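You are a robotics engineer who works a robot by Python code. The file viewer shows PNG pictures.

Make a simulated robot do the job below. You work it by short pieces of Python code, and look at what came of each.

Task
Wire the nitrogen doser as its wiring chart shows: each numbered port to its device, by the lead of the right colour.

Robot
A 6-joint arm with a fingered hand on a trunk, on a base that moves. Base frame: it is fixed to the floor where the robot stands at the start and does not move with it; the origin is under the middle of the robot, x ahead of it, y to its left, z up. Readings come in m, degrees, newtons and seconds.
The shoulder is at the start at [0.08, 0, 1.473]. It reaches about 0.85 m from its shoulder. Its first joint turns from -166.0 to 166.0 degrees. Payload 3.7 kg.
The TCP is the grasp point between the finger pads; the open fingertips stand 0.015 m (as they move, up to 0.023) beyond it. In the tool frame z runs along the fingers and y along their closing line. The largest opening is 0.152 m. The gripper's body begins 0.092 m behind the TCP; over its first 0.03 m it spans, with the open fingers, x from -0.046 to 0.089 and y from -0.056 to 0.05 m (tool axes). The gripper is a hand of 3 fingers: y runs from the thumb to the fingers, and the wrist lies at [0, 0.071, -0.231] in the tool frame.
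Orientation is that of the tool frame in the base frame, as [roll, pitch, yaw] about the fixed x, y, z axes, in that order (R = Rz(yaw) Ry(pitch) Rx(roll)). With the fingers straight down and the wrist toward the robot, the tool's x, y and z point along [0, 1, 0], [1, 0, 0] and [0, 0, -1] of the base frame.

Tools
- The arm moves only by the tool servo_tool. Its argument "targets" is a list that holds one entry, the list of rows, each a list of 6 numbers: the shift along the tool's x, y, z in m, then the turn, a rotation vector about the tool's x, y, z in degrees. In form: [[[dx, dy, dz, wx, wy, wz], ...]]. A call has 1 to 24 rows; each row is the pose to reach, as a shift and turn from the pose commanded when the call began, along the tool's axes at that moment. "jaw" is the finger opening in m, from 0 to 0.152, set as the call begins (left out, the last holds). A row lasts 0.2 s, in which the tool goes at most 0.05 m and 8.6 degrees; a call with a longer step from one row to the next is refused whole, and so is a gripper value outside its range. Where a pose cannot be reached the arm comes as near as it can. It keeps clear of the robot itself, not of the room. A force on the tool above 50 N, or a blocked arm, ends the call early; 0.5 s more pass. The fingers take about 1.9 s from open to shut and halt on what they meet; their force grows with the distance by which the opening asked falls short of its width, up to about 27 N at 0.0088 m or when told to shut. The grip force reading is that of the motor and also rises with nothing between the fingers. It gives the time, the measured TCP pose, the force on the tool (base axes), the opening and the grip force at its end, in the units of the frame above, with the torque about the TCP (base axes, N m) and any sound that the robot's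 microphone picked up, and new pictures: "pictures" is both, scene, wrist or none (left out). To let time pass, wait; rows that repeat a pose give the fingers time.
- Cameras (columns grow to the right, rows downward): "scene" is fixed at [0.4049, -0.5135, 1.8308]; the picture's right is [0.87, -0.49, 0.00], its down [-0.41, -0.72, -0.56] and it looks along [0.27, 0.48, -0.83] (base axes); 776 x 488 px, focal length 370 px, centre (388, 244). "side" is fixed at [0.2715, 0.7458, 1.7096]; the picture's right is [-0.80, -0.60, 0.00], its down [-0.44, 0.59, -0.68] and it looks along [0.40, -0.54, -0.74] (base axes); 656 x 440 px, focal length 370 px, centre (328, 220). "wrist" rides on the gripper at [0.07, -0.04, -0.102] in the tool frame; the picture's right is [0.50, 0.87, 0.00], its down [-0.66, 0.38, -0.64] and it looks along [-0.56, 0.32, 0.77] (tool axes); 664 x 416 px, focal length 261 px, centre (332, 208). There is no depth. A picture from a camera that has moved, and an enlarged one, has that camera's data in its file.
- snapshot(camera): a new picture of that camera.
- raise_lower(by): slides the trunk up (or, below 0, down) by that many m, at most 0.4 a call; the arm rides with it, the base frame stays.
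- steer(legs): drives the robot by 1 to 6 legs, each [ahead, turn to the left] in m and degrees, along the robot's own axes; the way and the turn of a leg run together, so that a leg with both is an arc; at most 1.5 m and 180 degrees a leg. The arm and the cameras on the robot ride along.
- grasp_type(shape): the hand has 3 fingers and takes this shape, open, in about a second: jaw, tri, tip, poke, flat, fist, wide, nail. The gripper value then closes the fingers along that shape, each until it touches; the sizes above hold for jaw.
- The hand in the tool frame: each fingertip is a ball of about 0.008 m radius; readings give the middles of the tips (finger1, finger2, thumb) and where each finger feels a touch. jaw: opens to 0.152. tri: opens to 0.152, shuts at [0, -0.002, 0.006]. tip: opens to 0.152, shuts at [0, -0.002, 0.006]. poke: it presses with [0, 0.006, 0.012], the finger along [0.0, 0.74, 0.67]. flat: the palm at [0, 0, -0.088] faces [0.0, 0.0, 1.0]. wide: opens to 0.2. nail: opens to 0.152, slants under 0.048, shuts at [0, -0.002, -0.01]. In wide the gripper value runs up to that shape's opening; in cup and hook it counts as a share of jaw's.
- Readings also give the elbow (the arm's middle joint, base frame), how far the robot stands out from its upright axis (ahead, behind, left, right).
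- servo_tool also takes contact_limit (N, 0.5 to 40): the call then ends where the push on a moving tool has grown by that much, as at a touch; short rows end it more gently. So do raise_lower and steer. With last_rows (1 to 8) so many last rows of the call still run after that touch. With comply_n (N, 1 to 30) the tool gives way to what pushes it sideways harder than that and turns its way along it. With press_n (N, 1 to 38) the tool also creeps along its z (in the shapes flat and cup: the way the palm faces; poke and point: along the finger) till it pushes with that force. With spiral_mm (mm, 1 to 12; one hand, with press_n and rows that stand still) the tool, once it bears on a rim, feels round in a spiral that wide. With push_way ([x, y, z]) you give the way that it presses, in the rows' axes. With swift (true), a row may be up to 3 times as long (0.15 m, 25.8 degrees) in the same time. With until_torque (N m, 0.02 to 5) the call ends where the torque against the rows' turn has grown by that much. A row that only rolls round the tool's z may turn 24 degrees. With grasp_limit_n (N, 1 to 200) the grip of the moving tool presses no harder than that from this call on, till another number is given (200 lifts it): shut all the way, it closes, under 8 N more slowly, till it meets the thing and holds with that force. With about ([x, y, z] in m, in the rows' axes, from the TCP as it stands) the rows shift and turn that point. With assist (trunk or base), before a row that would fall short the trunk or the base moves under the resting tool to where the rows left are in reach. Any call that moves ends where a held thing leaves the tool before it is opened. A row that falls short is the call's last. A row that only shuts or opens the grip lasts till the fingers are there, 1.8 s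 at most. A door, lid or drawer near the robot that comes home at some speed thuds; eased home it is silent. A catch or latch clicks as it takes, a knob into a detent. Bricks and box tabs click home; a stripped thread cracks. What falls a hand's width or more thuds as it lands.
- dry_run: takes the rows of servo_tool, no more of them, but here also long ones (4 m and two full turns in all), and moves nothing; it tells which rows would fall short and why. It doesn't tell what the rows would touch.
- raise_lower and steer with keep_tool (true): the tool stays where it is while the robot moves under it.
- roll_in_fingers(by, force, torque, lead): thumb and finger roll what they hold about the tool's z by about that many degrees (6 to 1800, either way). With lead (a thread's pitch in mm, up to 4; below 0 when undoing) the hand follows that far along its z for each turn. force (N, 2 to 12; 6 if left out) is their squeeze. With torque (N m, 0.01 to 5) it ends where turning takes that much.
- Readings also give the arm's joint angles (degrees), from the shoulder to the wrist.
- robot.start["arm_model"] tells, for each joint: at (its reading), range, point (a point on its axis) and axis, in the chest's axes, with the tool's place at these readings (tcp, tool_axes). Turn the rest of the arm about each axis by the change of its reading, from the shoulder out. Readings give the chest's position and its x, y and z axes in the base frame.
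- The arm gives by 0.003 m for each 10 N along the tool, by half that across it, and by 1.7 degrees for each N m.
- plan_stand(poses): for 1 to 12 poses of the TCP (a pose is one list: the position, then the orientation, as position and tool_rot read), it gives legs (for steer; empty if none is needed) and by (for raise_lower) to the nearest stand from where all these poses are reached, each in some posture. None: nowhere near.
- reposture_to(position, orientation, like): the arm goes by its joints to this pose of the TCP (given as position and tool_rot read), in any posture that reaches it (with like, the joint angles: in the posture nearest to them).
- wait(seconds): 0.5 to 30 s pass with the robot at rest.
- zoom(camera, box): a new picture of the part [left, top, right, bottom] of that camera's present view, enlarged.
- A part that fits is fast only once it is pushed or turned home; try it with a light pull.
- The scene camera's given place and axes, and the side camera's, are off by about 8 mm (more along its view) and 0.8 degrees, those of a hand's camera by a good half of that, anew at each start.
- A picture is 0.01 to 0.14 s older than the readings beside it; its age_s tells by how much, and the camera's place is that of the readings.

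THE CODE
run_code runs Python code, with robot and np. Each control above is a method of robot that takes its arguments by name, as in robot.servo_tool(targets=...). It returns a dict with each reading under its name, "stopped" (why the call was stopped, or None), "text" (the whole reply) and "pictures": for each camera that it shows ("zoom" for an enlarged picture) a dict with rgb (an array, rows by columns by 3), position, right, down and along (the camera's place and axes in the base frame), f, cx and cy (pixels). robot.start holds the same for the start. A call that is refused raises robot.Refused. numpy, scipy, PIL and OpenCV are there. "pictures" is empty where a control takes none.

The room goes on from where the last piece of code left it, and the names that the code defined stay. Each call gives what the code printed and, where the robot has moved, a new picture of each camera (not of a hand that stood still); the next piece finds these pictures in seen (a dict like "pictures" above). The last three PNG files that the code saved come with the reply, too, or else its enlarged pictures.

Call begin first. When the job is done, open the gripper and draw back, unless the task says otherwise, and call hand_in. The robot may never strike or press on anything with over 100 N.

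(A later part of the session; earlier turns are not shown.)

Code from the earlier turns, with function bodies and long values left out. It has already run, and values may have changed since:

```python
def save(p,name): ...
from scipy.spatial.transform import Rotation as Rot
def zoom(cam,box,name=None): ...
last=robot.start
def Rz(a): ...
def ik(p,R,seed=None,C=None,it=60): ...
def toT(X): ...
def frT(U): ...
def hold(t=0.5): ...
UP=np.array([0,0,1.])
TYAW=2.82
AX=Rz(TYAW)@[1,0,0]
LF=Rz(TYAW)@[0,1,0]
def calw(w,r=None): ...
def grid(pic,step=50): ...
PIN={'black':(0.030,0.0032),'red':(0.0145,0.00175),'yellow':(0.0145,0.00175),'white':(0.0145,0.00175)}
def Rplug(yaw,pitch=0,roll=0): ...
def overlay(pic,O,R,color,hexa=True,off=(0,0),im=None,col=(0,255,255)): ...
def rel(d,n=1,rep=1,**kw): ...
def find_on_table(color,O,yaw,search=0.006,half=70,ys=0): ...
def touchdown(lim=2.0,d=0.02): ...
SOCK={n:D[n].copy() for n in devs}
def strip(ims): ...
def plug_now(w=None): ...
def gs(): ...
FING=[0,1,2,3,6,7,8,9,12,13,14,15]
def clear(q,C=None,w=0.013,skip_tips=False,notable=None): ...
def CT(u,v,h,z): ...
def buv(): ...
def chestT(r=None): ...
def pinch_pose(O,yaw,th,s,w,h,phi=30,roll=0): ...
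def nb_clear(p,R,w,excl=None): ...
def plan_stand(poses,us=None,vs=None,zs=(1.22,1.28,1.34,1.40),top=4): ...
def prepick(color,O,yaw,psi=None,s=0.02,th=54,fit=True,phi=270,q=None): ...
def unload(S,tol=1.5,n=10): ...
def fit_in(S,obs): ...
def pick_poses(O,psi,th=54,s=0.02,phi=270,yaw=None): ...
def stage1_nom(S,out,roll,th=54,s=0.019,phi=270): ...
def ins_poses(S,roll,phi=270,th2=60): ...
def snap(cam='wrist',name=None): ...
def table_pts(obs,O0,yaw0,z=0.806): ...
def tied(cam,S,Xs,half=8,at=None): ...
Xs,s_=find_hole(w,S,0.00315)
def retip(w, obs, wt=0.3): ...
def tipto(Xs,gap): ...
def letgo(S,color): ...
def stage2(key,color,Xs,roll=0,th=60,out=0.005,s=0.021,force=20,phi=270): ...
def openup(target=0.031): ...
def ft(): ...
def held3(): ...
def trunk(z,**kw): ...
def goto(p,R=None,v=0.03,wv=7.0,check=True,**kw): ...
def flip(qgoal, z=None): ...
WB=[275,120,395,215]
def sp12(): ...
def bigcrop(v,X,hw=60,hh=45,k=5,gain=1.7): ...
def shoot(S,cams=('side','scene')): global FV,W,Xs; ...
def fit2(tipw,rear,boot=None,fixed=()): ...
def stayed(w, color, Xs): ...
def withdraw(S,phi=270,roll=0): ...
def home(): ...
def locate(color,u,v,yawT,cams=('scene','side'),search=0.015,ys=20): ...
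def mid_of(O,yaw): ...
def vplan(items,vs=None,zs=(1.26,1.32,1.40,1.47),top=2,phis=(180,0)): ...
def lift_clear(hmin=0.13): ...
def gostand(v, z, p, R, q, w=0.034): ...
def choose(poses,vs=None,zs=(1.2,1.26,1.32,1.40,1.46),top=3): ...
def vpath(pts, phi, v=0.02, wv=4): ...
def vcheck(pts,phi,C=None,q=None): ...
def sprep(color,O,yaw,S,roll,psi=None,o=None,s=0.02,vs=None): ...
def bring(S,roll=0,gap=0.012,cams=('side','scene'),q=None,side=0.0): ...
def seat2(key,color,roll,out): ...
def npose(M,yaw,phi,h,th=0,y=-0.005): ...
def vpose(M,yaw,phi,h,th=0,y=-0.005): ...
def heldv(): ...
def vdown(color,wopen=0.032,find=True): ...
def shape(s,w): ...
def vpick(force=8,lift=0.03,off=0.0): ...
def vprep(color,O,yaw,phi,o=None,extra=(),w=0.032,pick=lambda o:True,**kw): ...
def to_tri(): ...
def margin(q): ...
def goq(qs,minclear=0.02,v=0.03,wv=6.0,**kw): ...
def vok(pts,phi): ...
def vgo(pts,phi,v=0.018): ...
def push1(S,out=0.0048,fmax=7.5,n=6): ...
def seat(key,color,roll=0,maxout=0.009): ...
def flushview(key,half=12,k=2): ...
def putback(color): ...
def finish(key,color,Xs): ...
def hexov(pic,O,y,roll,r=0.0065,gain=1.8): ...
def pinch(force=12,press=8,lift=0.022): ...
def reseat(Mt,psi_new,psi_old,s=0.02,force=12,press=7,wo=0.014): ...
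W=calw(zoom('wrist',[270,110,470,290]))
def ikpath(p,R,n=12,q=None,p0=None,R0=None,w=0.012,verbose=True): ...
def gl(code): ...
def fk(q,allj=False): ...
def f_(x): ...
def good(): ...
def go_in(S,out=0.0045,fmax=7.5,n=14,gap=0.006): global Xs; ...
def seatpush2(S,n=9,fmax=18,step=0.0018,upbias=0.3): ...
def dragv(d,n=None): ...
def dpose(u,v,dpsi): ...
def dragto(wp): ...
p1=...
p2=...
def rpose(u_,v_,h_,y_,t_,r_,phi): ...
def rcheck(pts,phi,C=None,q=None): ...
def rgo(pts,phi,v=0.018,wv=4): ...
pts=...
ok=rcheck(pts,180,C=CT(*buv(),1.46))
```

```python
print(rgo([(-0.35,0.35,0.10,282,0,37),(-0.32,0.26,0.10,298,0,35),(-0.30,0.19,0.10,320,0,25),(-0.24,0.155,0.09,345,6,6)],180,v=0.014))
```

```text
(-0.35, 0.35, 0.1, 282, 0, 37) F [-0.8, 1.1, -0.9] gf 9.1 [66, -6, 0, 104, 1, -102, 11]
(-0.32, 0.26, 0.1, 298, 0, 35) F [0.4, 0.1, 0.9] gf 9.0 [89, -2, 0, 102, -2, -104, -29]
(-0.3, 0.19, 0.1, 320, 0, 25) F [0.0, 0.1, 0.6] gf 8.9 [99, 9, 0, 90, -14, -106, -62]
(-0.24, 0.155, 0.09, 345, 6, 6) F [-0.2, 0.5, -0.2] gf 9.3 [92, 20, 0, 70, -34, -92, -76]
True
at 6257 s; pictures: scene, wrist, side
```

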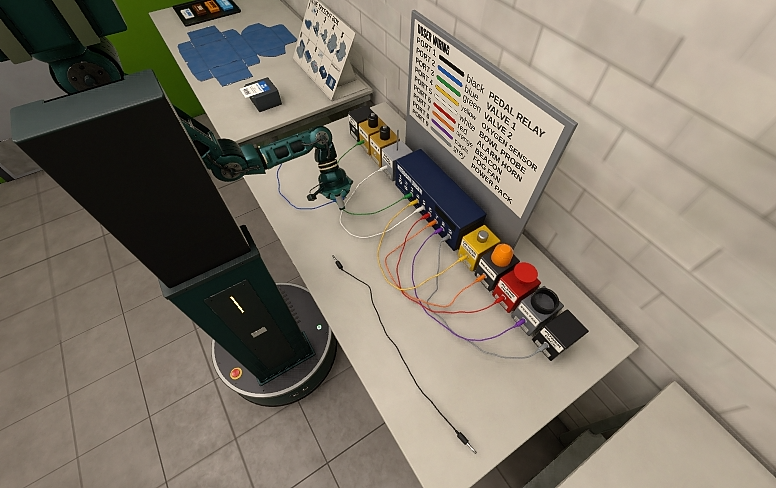

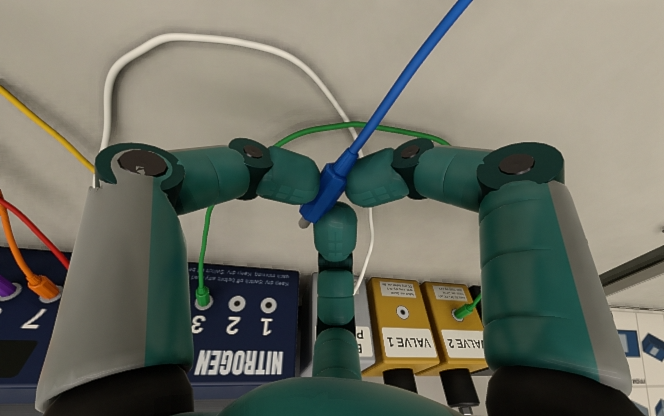

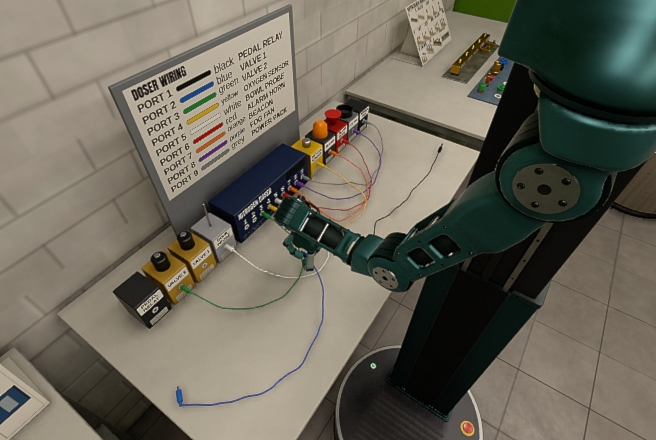

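```python
trunk(1.34,keep_tool=True)
if vgo([(-0.18,0.158,0.06,358,10),(-0.14,0.158,0.04,360,12),(-0.112,0.158,0.022,360,12)],180,v=0.012):
    O,y,im=vdown('blue');save(im,'t.png')
```

```text
(-0.18, 0.158, 0.06) F [0.1, -0.4, 0.0] gf 9.1 [88, 26, 0, 76, -41, -94, -90]
(-0.14, 0.158, 0.04) F [-0.6, 0.7, 0.5] gf 9.2 [88, 32, 0, 61, -41, -84, -84]
(-0.112, 0.158, 0.022) F [0.2, 0.6, 0.3] gf 9.6 [89, 40, 0, 43, -41, -76, -78]
down [ 7.5 12.6 10. ] True
grip w 0.0318 gf 0.0 sep 42.1 touch None F [0.6, -0.4, -0.1] 
blue [-0.0982  0.1486  0.006 ] -9.8 0.45
at 6271 s; pictures: scene, wrist, side, t.png
```

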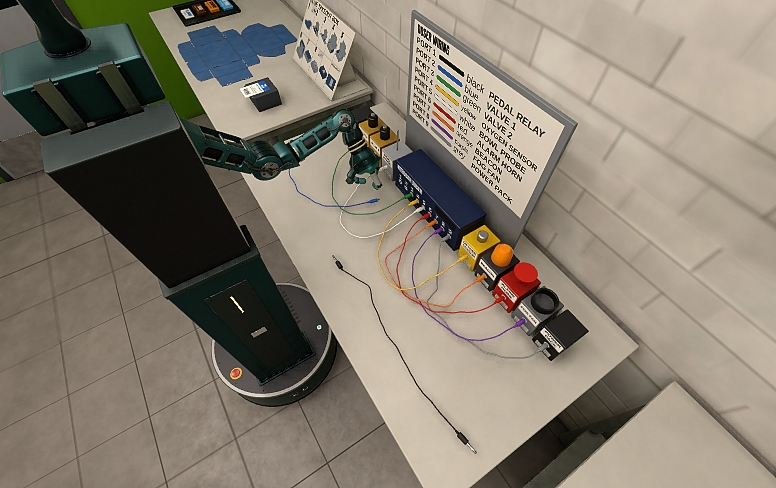

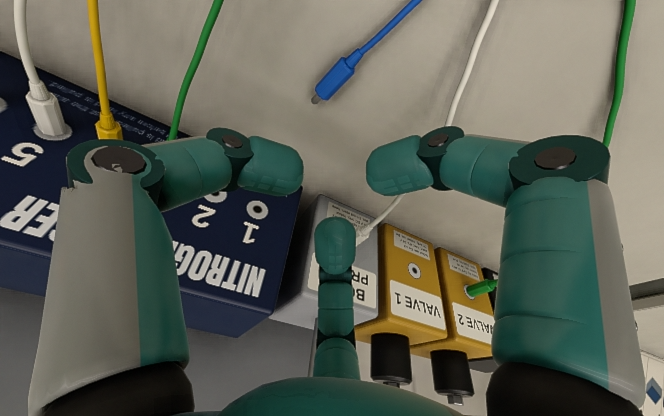

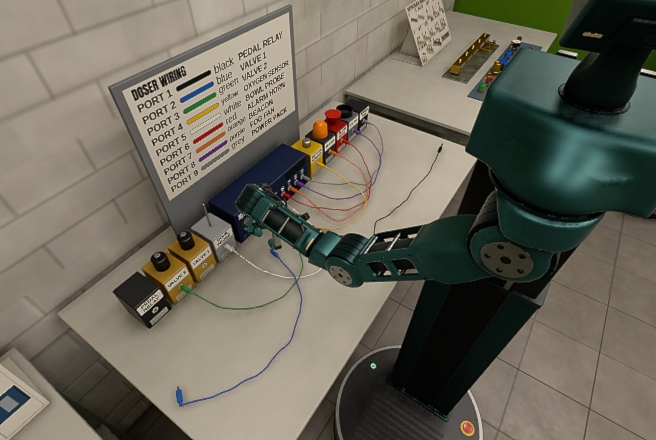

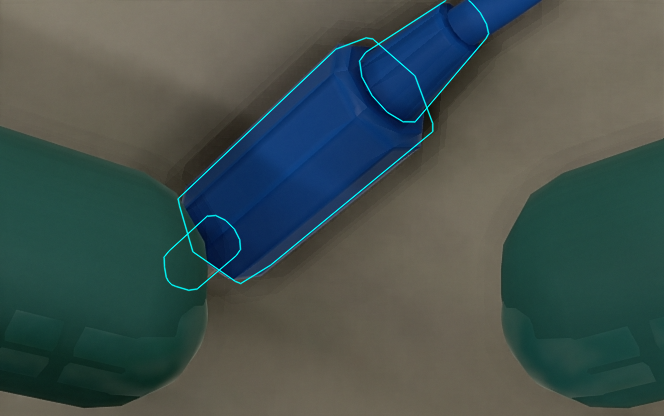

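```python
S=SOCK[2];to_tri();im=sprep('blue',O,y,S,-37,psi=y+5,s=0.0215,vs=[-0.15,-0.2]);save(im,'t.png');print(buv(),last['chest position'])
```

```text
(np.float64(23.4), np.float64(-0.661), -0.15, 1.26, 24, 0.0405, 0.0004) [  50.   18.   82.  -86.  -46. -100.] [  61.   30.   48. -131.  -29.  -86.]
(np.float64(22.5), np.float64(-0.661), -0.2, 1.2, 24, 0.0405, 0.0004) [  45.   26.   83.  -80.  -52. -111.] [  55.   33.   56. -108.  -29. -111.]
(np.float64(14.9), np.float64(-0.661), -0.15, 1.2, 16, 0.0372, 0.0004) [  50.   20.   92.  -75.  -48. -117.] [  61.   27.   66. -102.  -22. -118.]
base [-0.668 -0.144 88.78 ] 
wrist fit: moved(a,l) [0.9 0.2] yaw -9.8 score 0.32
[51.0, 19.5, 0.0, 69.5, -96.5, -45.8, -84.9]
[-0.668  -0.1439 88.88  ] [0.2725, -0.0394, 1.2616]
at 6287 s; pictures: scene, wrist, side, t.png
```

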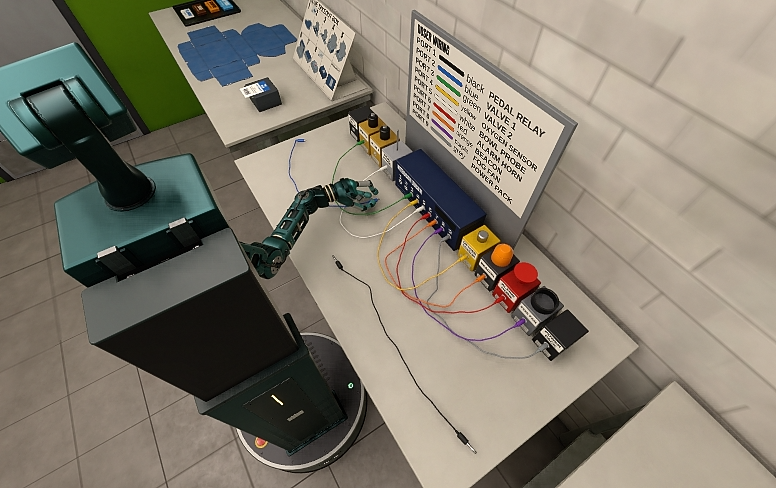

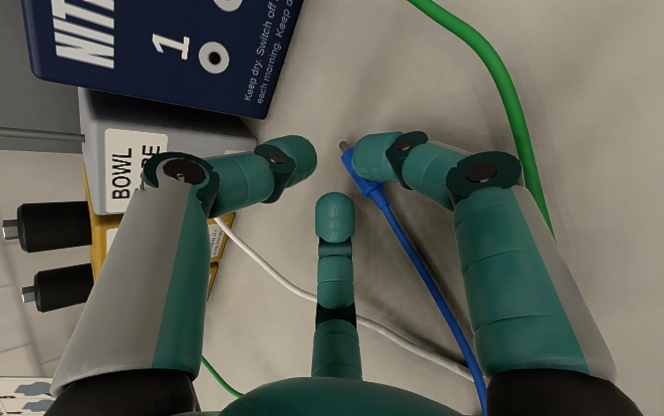

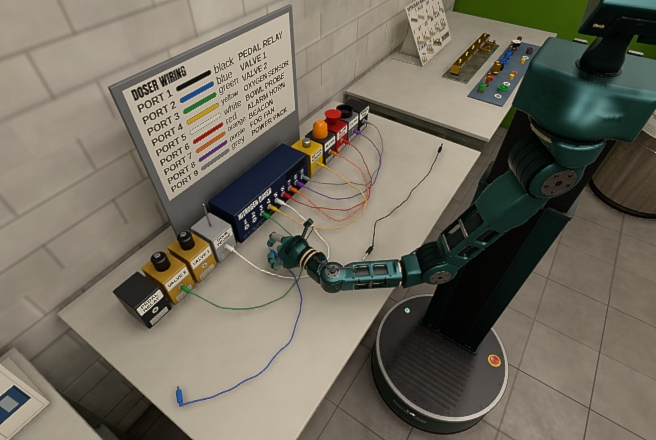

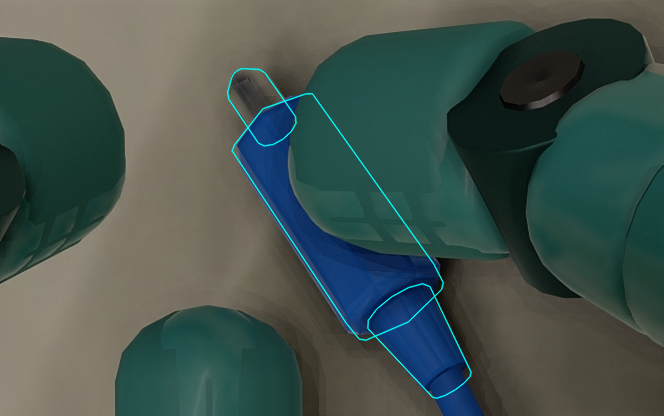

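```python
if pinch(): print(bring(S,-18,cams=('side','scene'),side=0.008))
```

```text
w 0.0174 gf 0.0 F [0.6, -0.7, 7.1] touch [1, 1, 0] [[13.8, 8.5, 6.1], [-13.9, 7.6, 5.7], [-0.1, -17.1, 6.3]] h [ 8.7  9.9 29.5]
w 0.0086 gf 12.0 F [0.7, -1.1, 6.3] touch [1, 1, 1] [[12.1, 7.0, 4.3], [-11.4, 7.5, 5.1], [0.6, -3.2, 2.9]] h [ 7.9  7.2 17.1]
w 0.008 gf 12.4 F [-0.2, 0.2, -0.9] touch [1, 1, 1] [[10.3, 6.9, 4.5], [-11.4, 7.5, 5.1], [0.6, -3.2, 2.9]] h [26.5 25.8 35.7]
grip w 0.0071 gf 11.8 sep 22.1 touch [1, 1, 1] F [0.4, -1.0, 0.1] 
grip w 0.0071 gf 12.6 sep 22.1 touch [1, 1, 1] F [-0.2, -0.5, -0.2] 
wrist hole 0.96 [ 0.  -0.8  0.7]
side hole score 0.98 [ 0.  -0.8  0.8]
scene hole score 0.98 [ 0.  -0.6  0.7]
nominal tip px [[286.0, 127.0], [429.0, 306.0], [204.0, 277.0]]
True
at 6301 s; pictures: scene, wrist, side, v0.png, v1.png, v2.png
```

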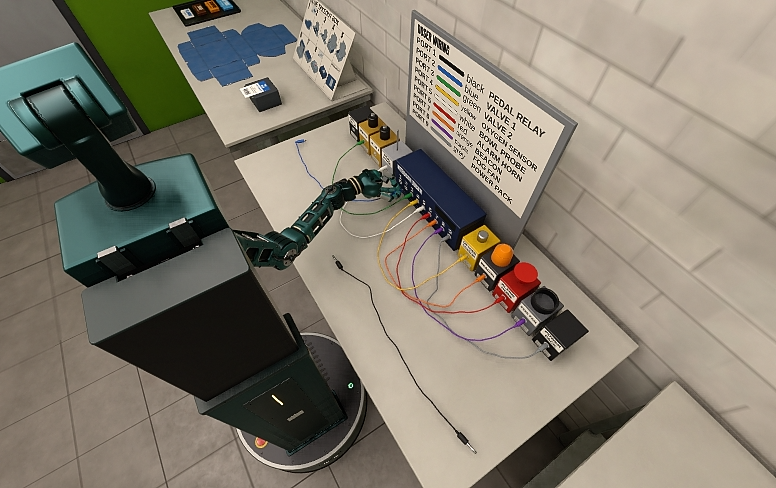

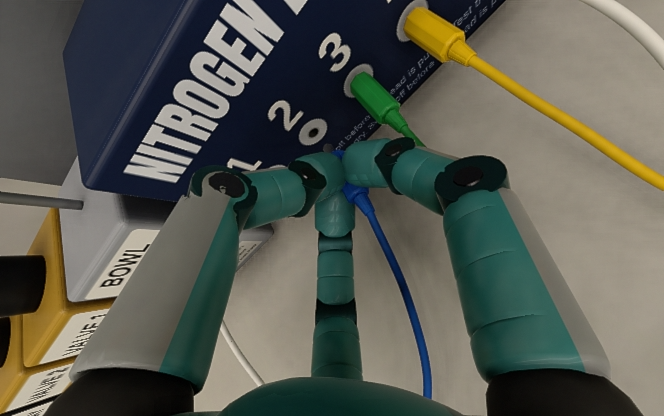

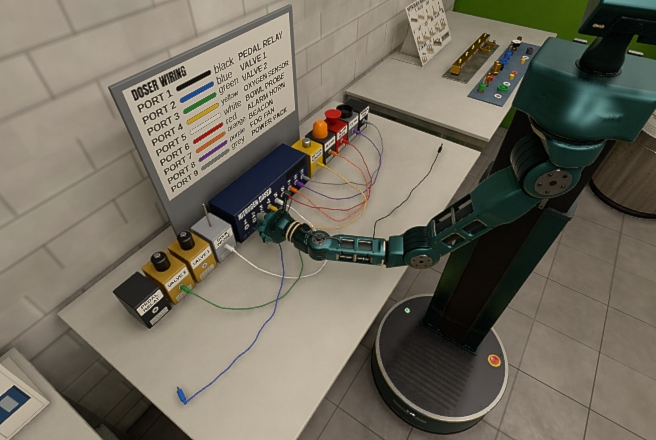

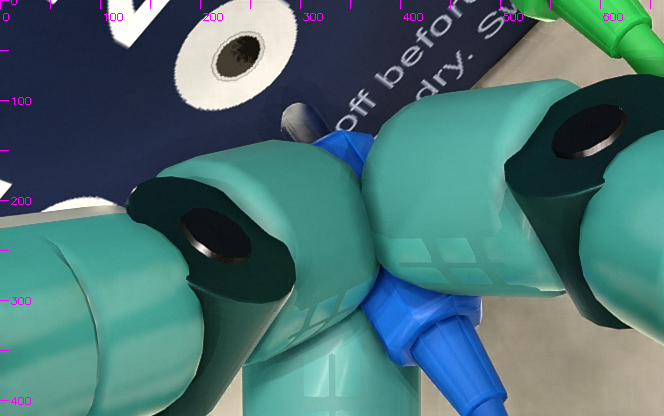

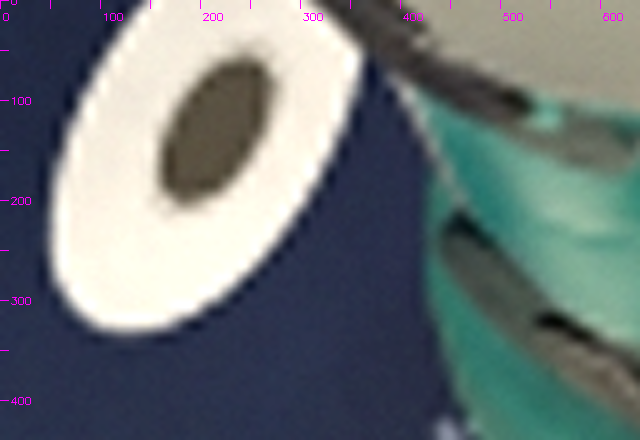

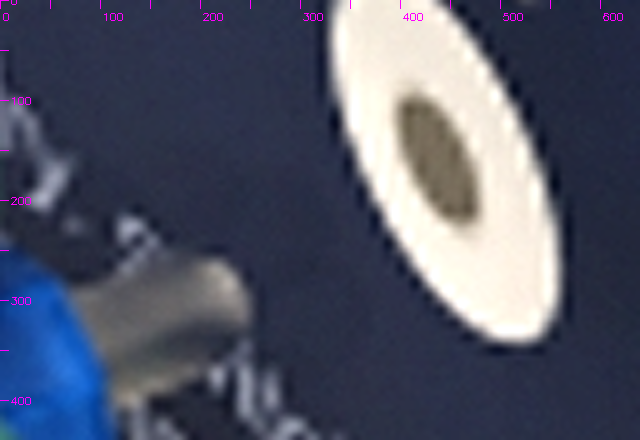

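```python
ov=fit2((297,119),(432,330),(487,408),fixed=[(1,217,307)])
O_,R_=plug_now(W);save(strip([np.clip(ov*1.4,0,255).astype(np.uint8),overlay(FV[1],O_,R_,'blue')]),'t.png')
```

```text
res [-0.5  0.4  1.1  0.7 -0.9 -0.5  1.4  0.5 -0.  -1.3  0. ] yaw,pitch [ 0.8 -6.9] lat,up,skew,s [  0.9   3.3   0.  -21.2]
at 6301 s; pictures: t.png
```

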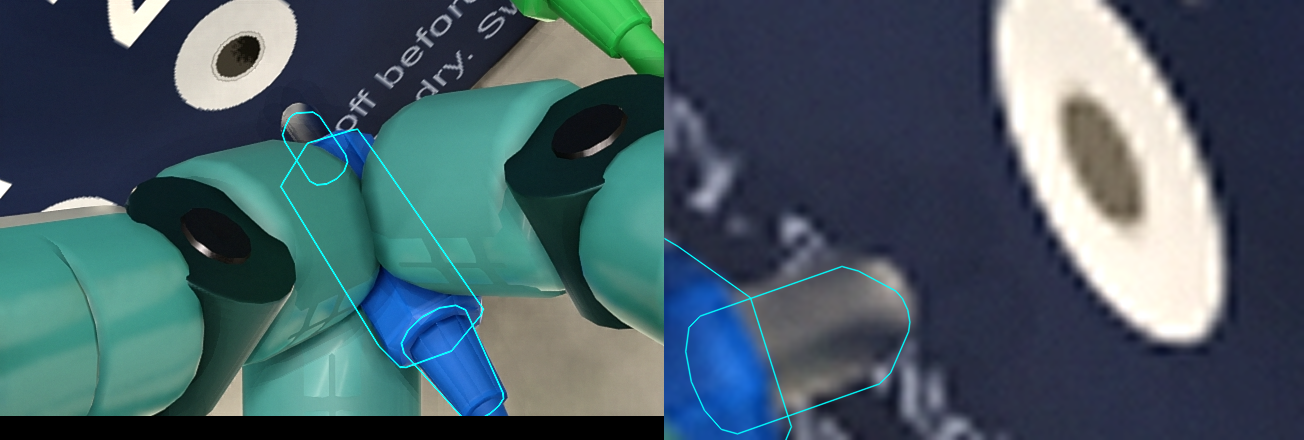

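```python
ov=fit2((295,113),(431,328),(486,406),fixed=[(1,226,297)])
ims=go_in(S,out=0.0042,fmax=7);save(strip([np.clip(i*1.4,0,255).astype(np.uint8) for i in ims]),'t.png')
```

```text
res [-0.6  0.5  1.1  0.6 -0.8 -0.3  1.7  0.7  0.2 -1.4 -0.3] yaw,pitch [ 0.2 -5.7] lat,up,skew,s [  1.    3.3  -0.8 -21.5]
grip w 0.0084 gf 11.6 sep 22.7 touch [1, 1, 1] F [0.2, 0.0, -0.9] 
aim: hole score 0.95 seen-nominal [-0.  -1.8  1.2] gap 5.5 err(l,up) [ 0.1  -0.59] axis [ 3.1 -0.2]
aim: hole score 0.97 seen-nominal [ 0.  -1.1  1.4] gap 6.7 err(l,up) [-0.37  0.18] axis [ 3.1 -0.1]
front-to-face 10.3 F(a,l,u) [-0.2  1.  -0.1] w 0.0084 11.7 {} 
front-to-face 8.1 F(a,l,u) [-0.2  1.3 -0.4] w 0.0084 12.0 {} 
front-to-face 7.8 F(a,l,u) [-1.6  0.5 -1.5] w 0.0077 12.0 {} 
front-to-face 6.1 F(a,l,u) [0.5 0.5 0.1] w 0.0075 11.5 {} stopped in row 2: the held thing left the tool; the commande
front-to-face 5.8 F(a,l,u) [-2.3 -0.3 -0.6] w 0.0075 11.6 {} 
front-to-face 5.2 F(a,l,u) [-2.7 -0.2  0.1] w 0.0075 12.5 {} 
front-to-face 2.6 F(a,l,u) [-2.6  0.6 -0.6] w 0.0075 12.2 {} 
grip w 0.0075 gf 12.2 sep 20.8 touch [1, 1, 0] F [-2.6, 0.5, -0.6]
at 6314 s; pictures: scene, wrist, side, t.png
```

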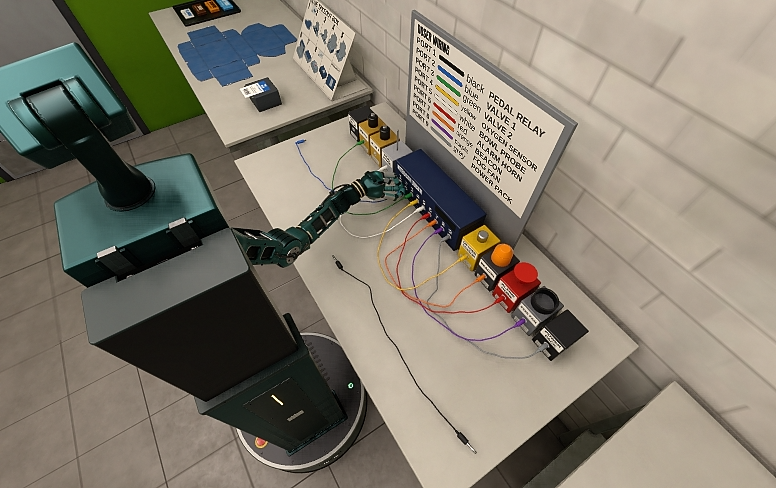

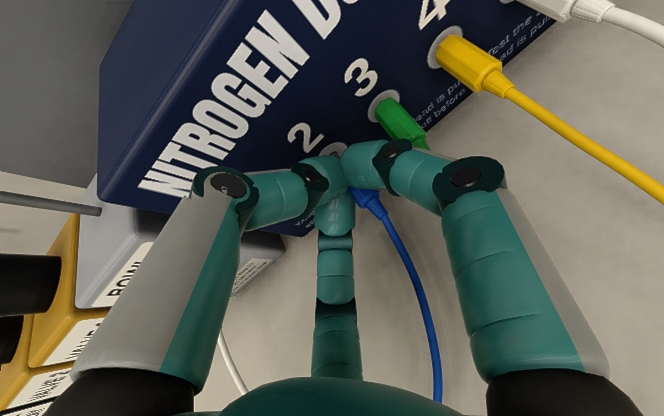

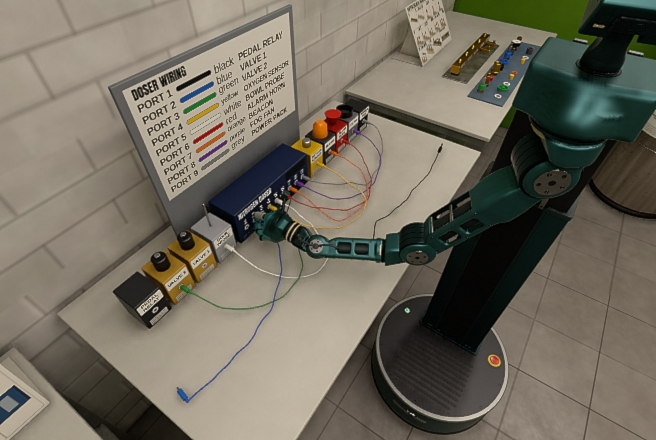

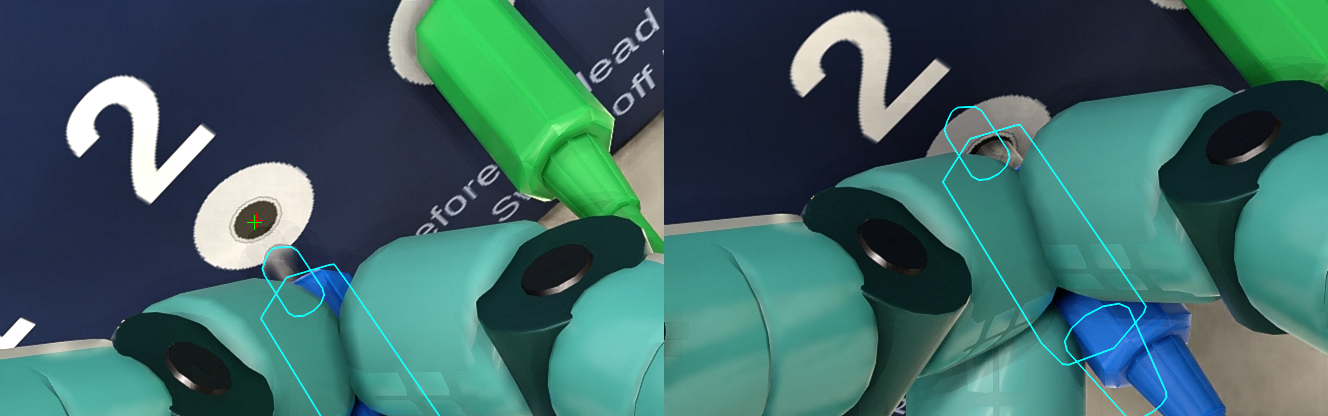

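```python
print(PIN['blue'])
w=calw(zoom('wrist',WB));sv=bigcrop(tied('scene',S,Xs),Xs-AX*0.012,hw=100,hh=70,k=3);sd=bigcrop(tied('side',S,Xs),Xs-AX*0.012,hw=100,hh=70,k=3)
save(grid(np.clip(w['rgb']*1.5,0,255).astype(np.uint8)),'v0.png');save(strip([overlay(sv,Xs-AX*0.008,Rplug(TYAW),'blue'),sd['rgb']]),'v1.png');ft()
```

```text
(0.0095, 0.00275)
scene hole score 0.60 [ 0.7 -0.8  1.5]
side hole score 0.42 [0.7 0.5 1.3]
w 0.0075 gf 12.2 F [-2.6, 0.5, -0.6] touch [1, 1, 0] [[10.9, 5.9, 3.9], [-9.9, 6.2, 4.0], [-0.3, -1.5, 2.9]] h [59.6 52.8 62.7]
at 6316 s; pictures: v0.png, v1.png
```

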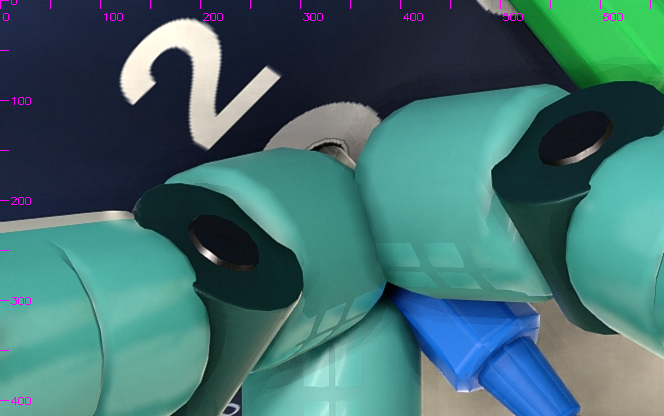

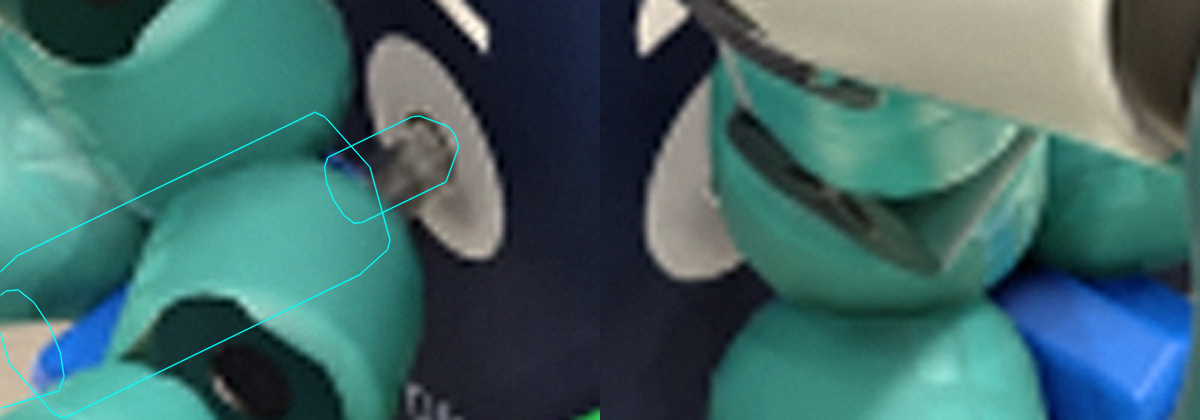

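```python
rel(-AX*0.012,n=4,rep=1);gs()
rel(-AX*0.02+LF*0.008-UP*0.005,n=5,rep=1);gs()
p,R=pinch_pose(frT([-0.115,0.15,0.006]),TYAW-5,54,0,0.012,0.022,270,0)
goto(p,R,v=0.01,wv=2.5);hold();gs()
```

```text
grip w 0.0062 gf 12.1 sep 19.5 touch [1, 1, 0] F [-0.9, -0.1, 0.2] 
grip w 0.0062 gf 12.1 sep 19.5 touch [1, 1, 0] F [0.1, 0.9, 0.0] 
grip w 0.0061 gf 12.4 sep 19.5 touch [1, 1, 0] F [0.4, -0.1, -0.4]
at 6324 s; pictures: scene, wrist, side
```

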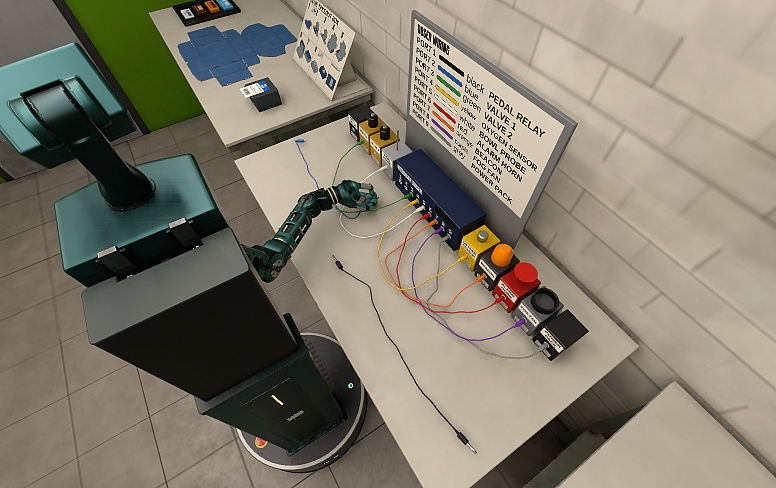

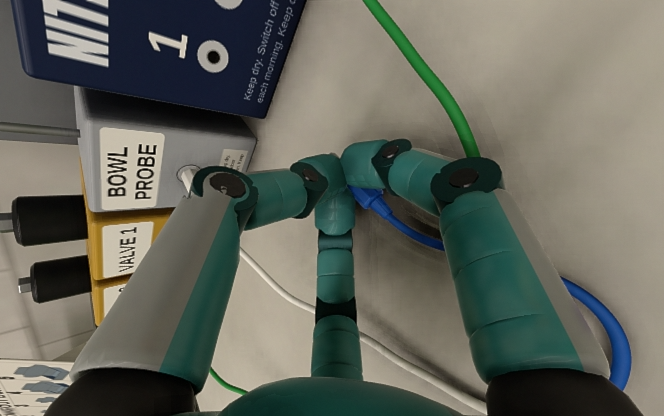

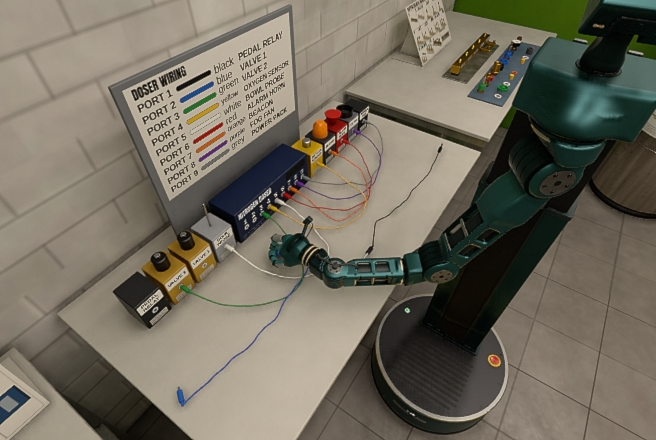

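```python
rel(AX*0.012,n=3);touchdown(1.2,0.014);ft()
rel([0,0,0.001],n=2,rep=3,jaw=0.024,grasp_limit_n=200);hold();rel([0,0,0.014],n=3);hold()
O,y,sc_,im=find_on_table('blue',frT([-0.095,0.15,0.006]),TYAW,search=0.014,ys=40);print(toT(O).round(4),y,sc_);save(im,'t.png')
```

```text
w 0.0062 gf 12.1 F [0.9, -0.8, 0.5] touch [1, 1, 0] [[9.7, 5.8, 4.8], [-9.8, 5.6, 5.1], [0.2, -2.4, 3.0]] h [15.  15.  22.7]
[-0.0852  0.1564  0.006 ] 29.19666545620663 0.36351627272705145
at 6330 s; pictures: scene, wrist, side, t.png
```

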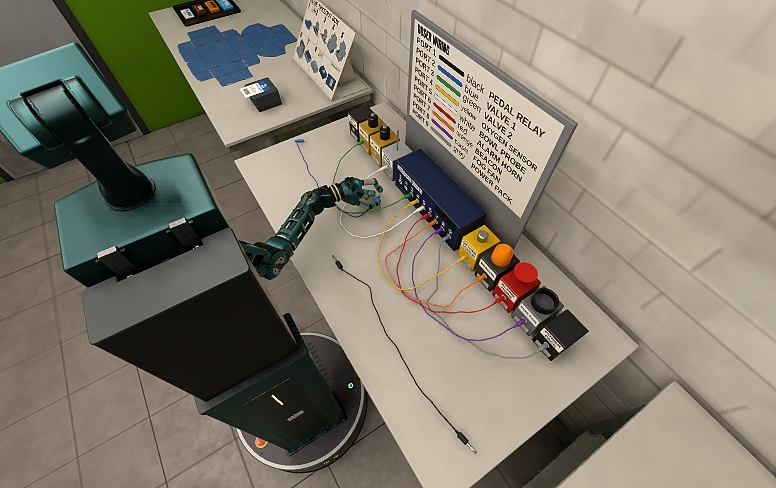

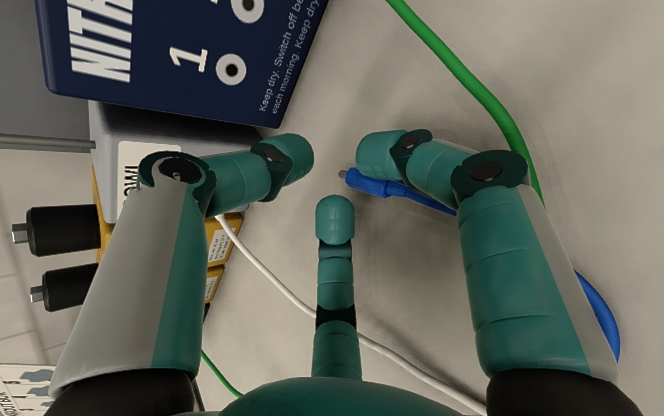

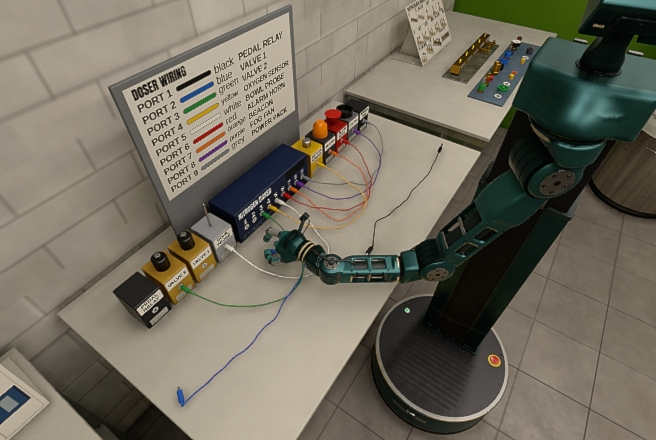

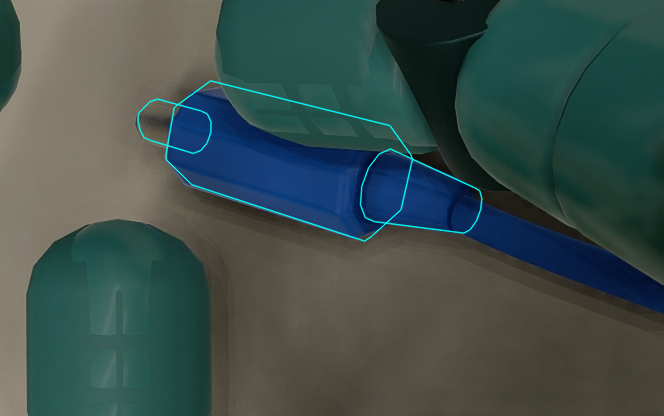

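```python
im=prepick('blue',O,y,psi=y-4,s=0.0215,q=np.array(last['joint angles']));save(im,'t.png');print(last['joint angles'])
ok=pinch();print(ok);gs()
```

```text
DRY: would fall short: row 3, 4, 5, 6 (row 3: joint 6 at its end (1 is at the shoulder); short by 0.012 m and 3.0 degrees; another posture of the arm reaches the last pose; with assist the robot looks for a place from which the rows are in reach)
fingertips at the last pose, as now bent (base frame): [[0.829, 0.265, 0.82], [0.815, 0.294, 0.82], [0.837, 0.287, 0.843]]
Traceback (most recent call last):
  File "code371", line 1, in <module>
    im=prepick('blue',O,y,psi=y-4,s=0.0215,q=np.array(last['joint angles']));save(im,'t.png');print(last['joint angles'])
  File "code97", line 18, in prepick
    p,R=pinch_pose(M,psi,th,0,w,0.021,phi,rl);goto(p,R,v=0.012);hold()
                                              ~~~~^^^^^^^^^^^^^
  File "code151", line 13, in goto
    if not dry_ok(t): print('DRY:',t);raise RuntimeError('unreachable')
                                      ^^^^^^^^^^^^^^^^^^^^^^^^^^^^^^^^^
RuntimeError: unreachable
at 6335 s; pictures: scene, wrist, side
```

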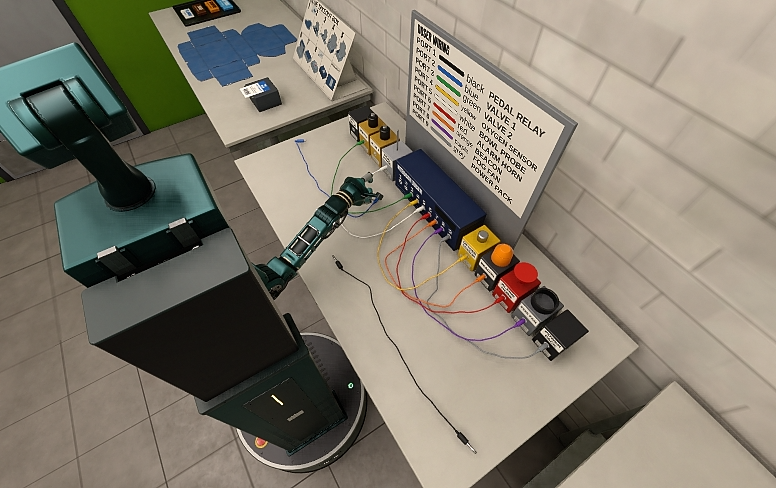

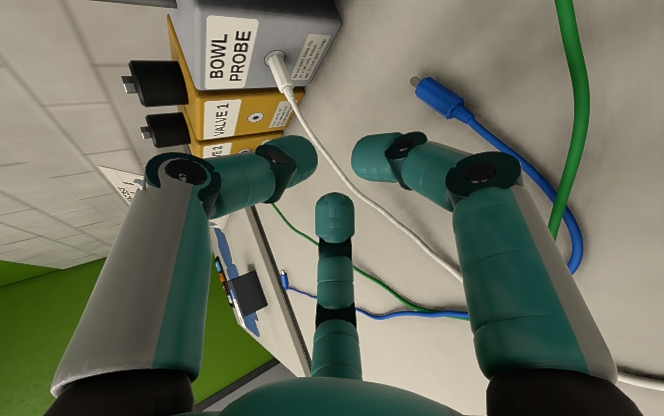

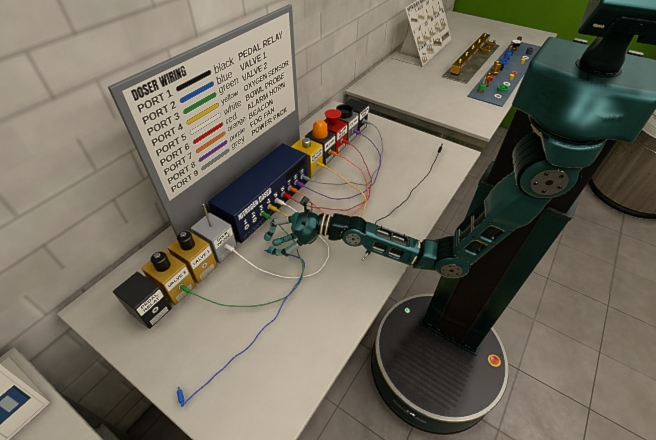

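```python
print(last['joint angles'])
poses=pick_poses(O,y-4,yaw=y)[::-1]+ins_poses(S,-37)
o_=plan_stand(poses,vs=[-0.45,-0.4,-0.35,-0.3,-0.25,-0.2,-0.144,-0.05,0.05],zs=(1.14,1.2,1.26,1.32),top=8)
```

```text
[69.1, 10.1, 0.0, 93.7, 11.7, -9.9, -173.8]
(np.float64(12.3), np.float64(-0.668), -0.05, 1.32, 13, 0.0406, 0.0004) [ 84.  10.  81. 100. -18.  81.] [ 73.  30.  34.  16.  35. 128.]
(np.float64(10.9), np.float64(-0.668), -0.05, 1.26, 11, 0.0405, 0.0004) [  84.   10.   94. -119.   20.  -58.] [  73.   23.   61. -146.  -17.  -71.]
(np.float64(6.4), np.float64(-0.668), -0.25, 1.2, 7, 0.0405, 0.0004) [  56.   23.   88.  -34.  -20. -149.] [  51.   44.   36. -119.  -36.  -98.]
(np.float64(3.3), np.float64(-0.668), -0.2, 1.2, 3, 0.035, 0.0004) [  62.   19.   95.  -14.  -20. -167.] [  56.   35.   54. -110.  -29. -109.]
(np.float64(0.4), np.float64(-0.668), 0.05, 1.32, 1, 0.0406, 0.0004) [100.  11.  80.  96. -34.  85.] [ 87.  25.  43.  -8.  30. 151.]
(np.float64(-1.1), np.float64(-0.668), 0.05, 1.2, -1, 0.0273, 0.0004) [100.  13. 104.  61. -39. 128.] [87. 18. 81. 72. -4. 71.]
(np.float64(-1.8), np.float64(-0.668), -0.25, 1.14, 10, -0.0025, -0.0025) [  56.   26.   96.  -22.  -30. -162.] [  51.   40.   56.  -95.  -31. -126.]
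(np.float64(-11.9), np.float64(-0.668), 0.05, 1.14, 9, -0.0189, -0.0189) [100.  17. 112.  50. -46. 143.] [ 87.  20.  92.  17. -14. 126.]
at 6335 s; pictures: none, as the robot has not moved
```

```python
rel(UP*0.05-AX*0.02,n=4)
M=mid_of(O,y)
for phi in (0,180):
    poses=[vpose(M,y,phi,h) for h in (0.08,0.01)]+[vpose(frT([-0.108,0.157,0]),TYAW-6,phi,0.02,8)]
    print(phi);o_=plan_stand(poses,vs=[buv()[1],-0.05,0.05],zs=(1.26,1.32,1.38),top=4)
    print([nb_clear(p,R,0.032) for p,R in poses])
```

```text
0
[(64.9, 54.3, 26.4), (56.2, -15.7, 26.4), (34.7, -8.5, 53.8)]
180
(np.float64(18.3), np.float64(-0.668), 0.05, 1.26, 19, 0.1131, 0.0489) [  80.   49.   57.  -38.  -92. -113.] [ 78.  50.  42. -40. -96. -73.]
[(51.1, 54.3, 56.7), (26.4, -15.7, 56.7), (36.6, -8.5, 46.6)]
at 6336 s; pictures: scene, wrist, side
```

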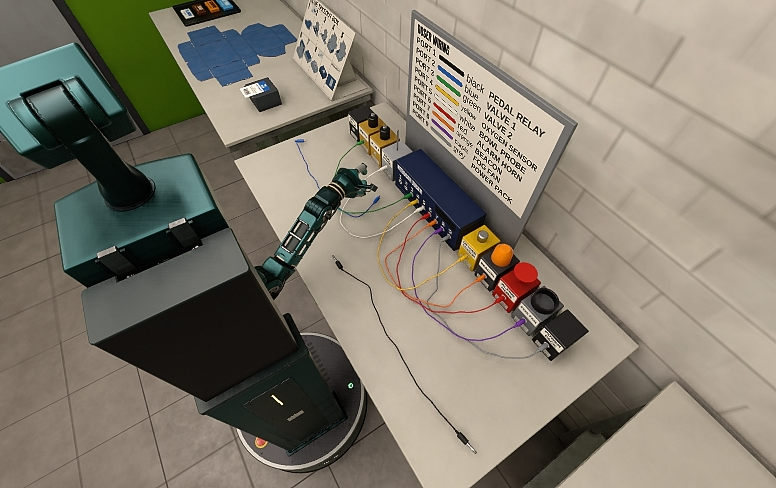

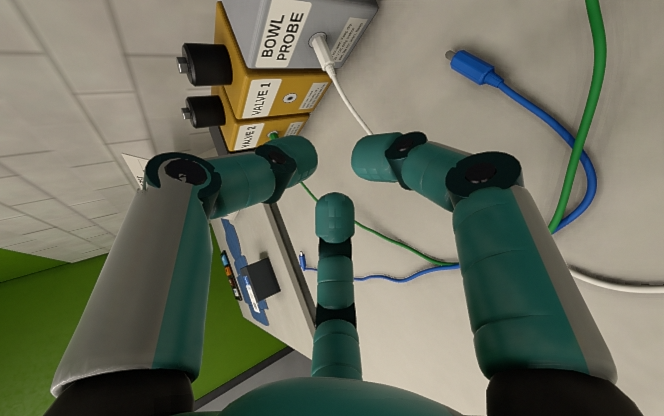

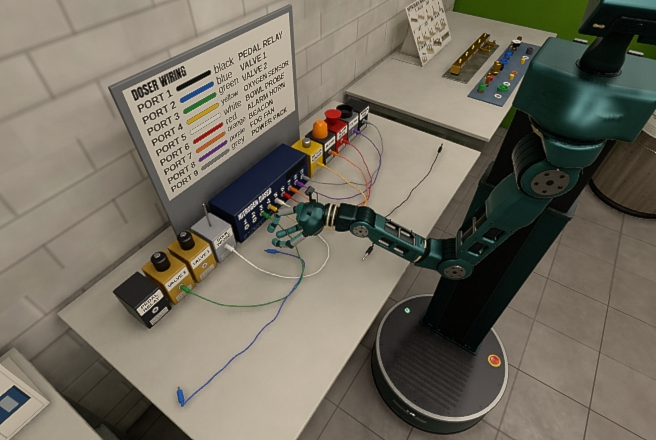

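```python
ex=[vpose(frT([-0.105,0.16,0]),TYAW-6,180,0.02,10)]
im=vprep('blue',O,y,180,extra=ex,w=0.032,pick=lambda o:o[7][0][6]<0,vs=[0.1,0.15,0.2,0.25],zs=(1.26,1.3,1.34));save(im,'t.png');print(buv(),last['joint angles'])
```

```text
(np.float64(26.4), np.float64(-0.668), 0.2, 1.26, 27, 0.1131) [  95.   48.    0.   59.  -33.  -83. -126.]
base [-0.661  0.204 88.58 ] 
wrist fit [-1.5  1.7] 30.0 0.47
[-0.661   0.2038 88.58  ] [95.6, 45.7, 0.0, 53.8, -33.6, -77.4, -122.2]
at 6352 s; pictures: scene, wrist, side, t.png
```

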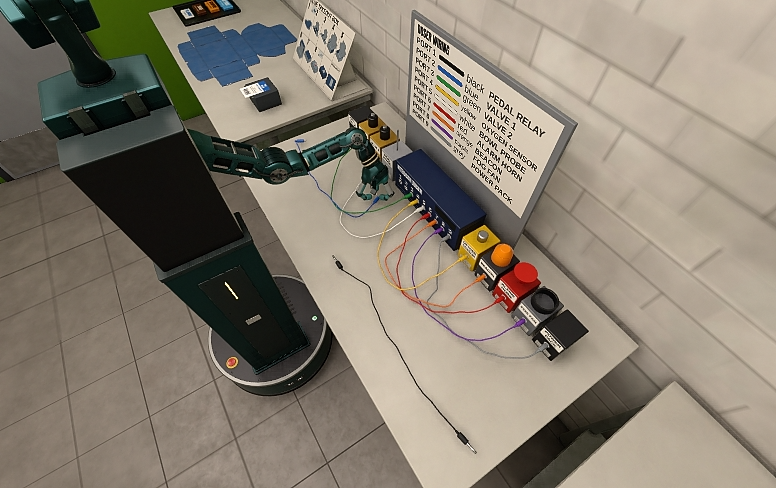

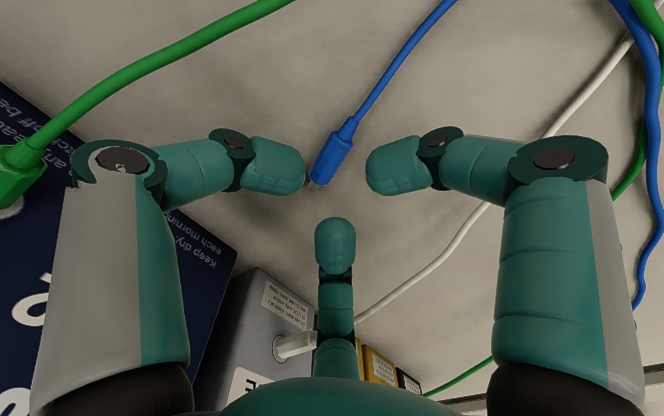

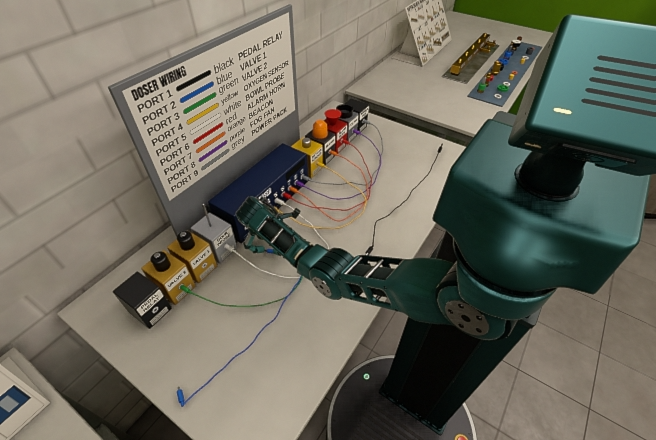

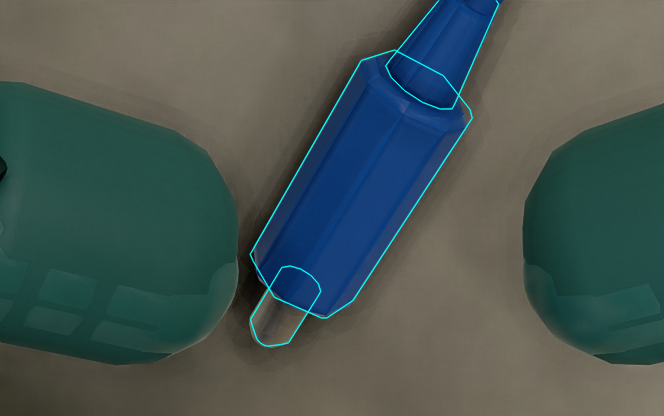

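```python
if vpick():
    print(vgo([(-0.092,0.172,0.035,12,8),(-0.092,0.178,0.06,0,12),(-0.11,0.178,0.10,-3,14),(-0.15,0.175,0.12,-3,18)],180,v=0.01))
```

```text
w 0.0153 gf 8.0 F [0.6, 0.1, 1.9] touch [1, 1, 1] [[11.3, 6.1, -11.8], [-11.3, 7.9, -11.4], [-0.1, -16.1, -11.2]] h [9.2 8.7 8.6]
w 0.015 gf 5.0 F [1.0, -0.6, -0.2] touch [1, 1, 1] [[11.1, 7.3, -10.5], [-12.8, 6.6, -11.8], [0.0, -16.3, -9.6]] h [37.3 38.6 36.4]
(-0.092, 0.172, 0.035) F [0.1, 1.0, -0.5] gf 5.5 [93, 44, 0, 58, -36, -82, -105]
(-0.092, 0.178, 0.06) F [-0.6, 0.6, -0.4] gf 6.0 [92, 43, 0, 63, -40, -91, -94]
(-0.11, 0.178, 0.1) F [0.5, 0.5, -0.2] gf 6.0 [92, 42, 0, 75, -41, -100, -99]
(-0.15, 0.175, 0.12) F [-0.2, 1.1, 0.4] gf 5.2 [92, 34, 0, 95, -41, -105, -104]
True
at 6366 s; pictures: scene, wrist, side
```

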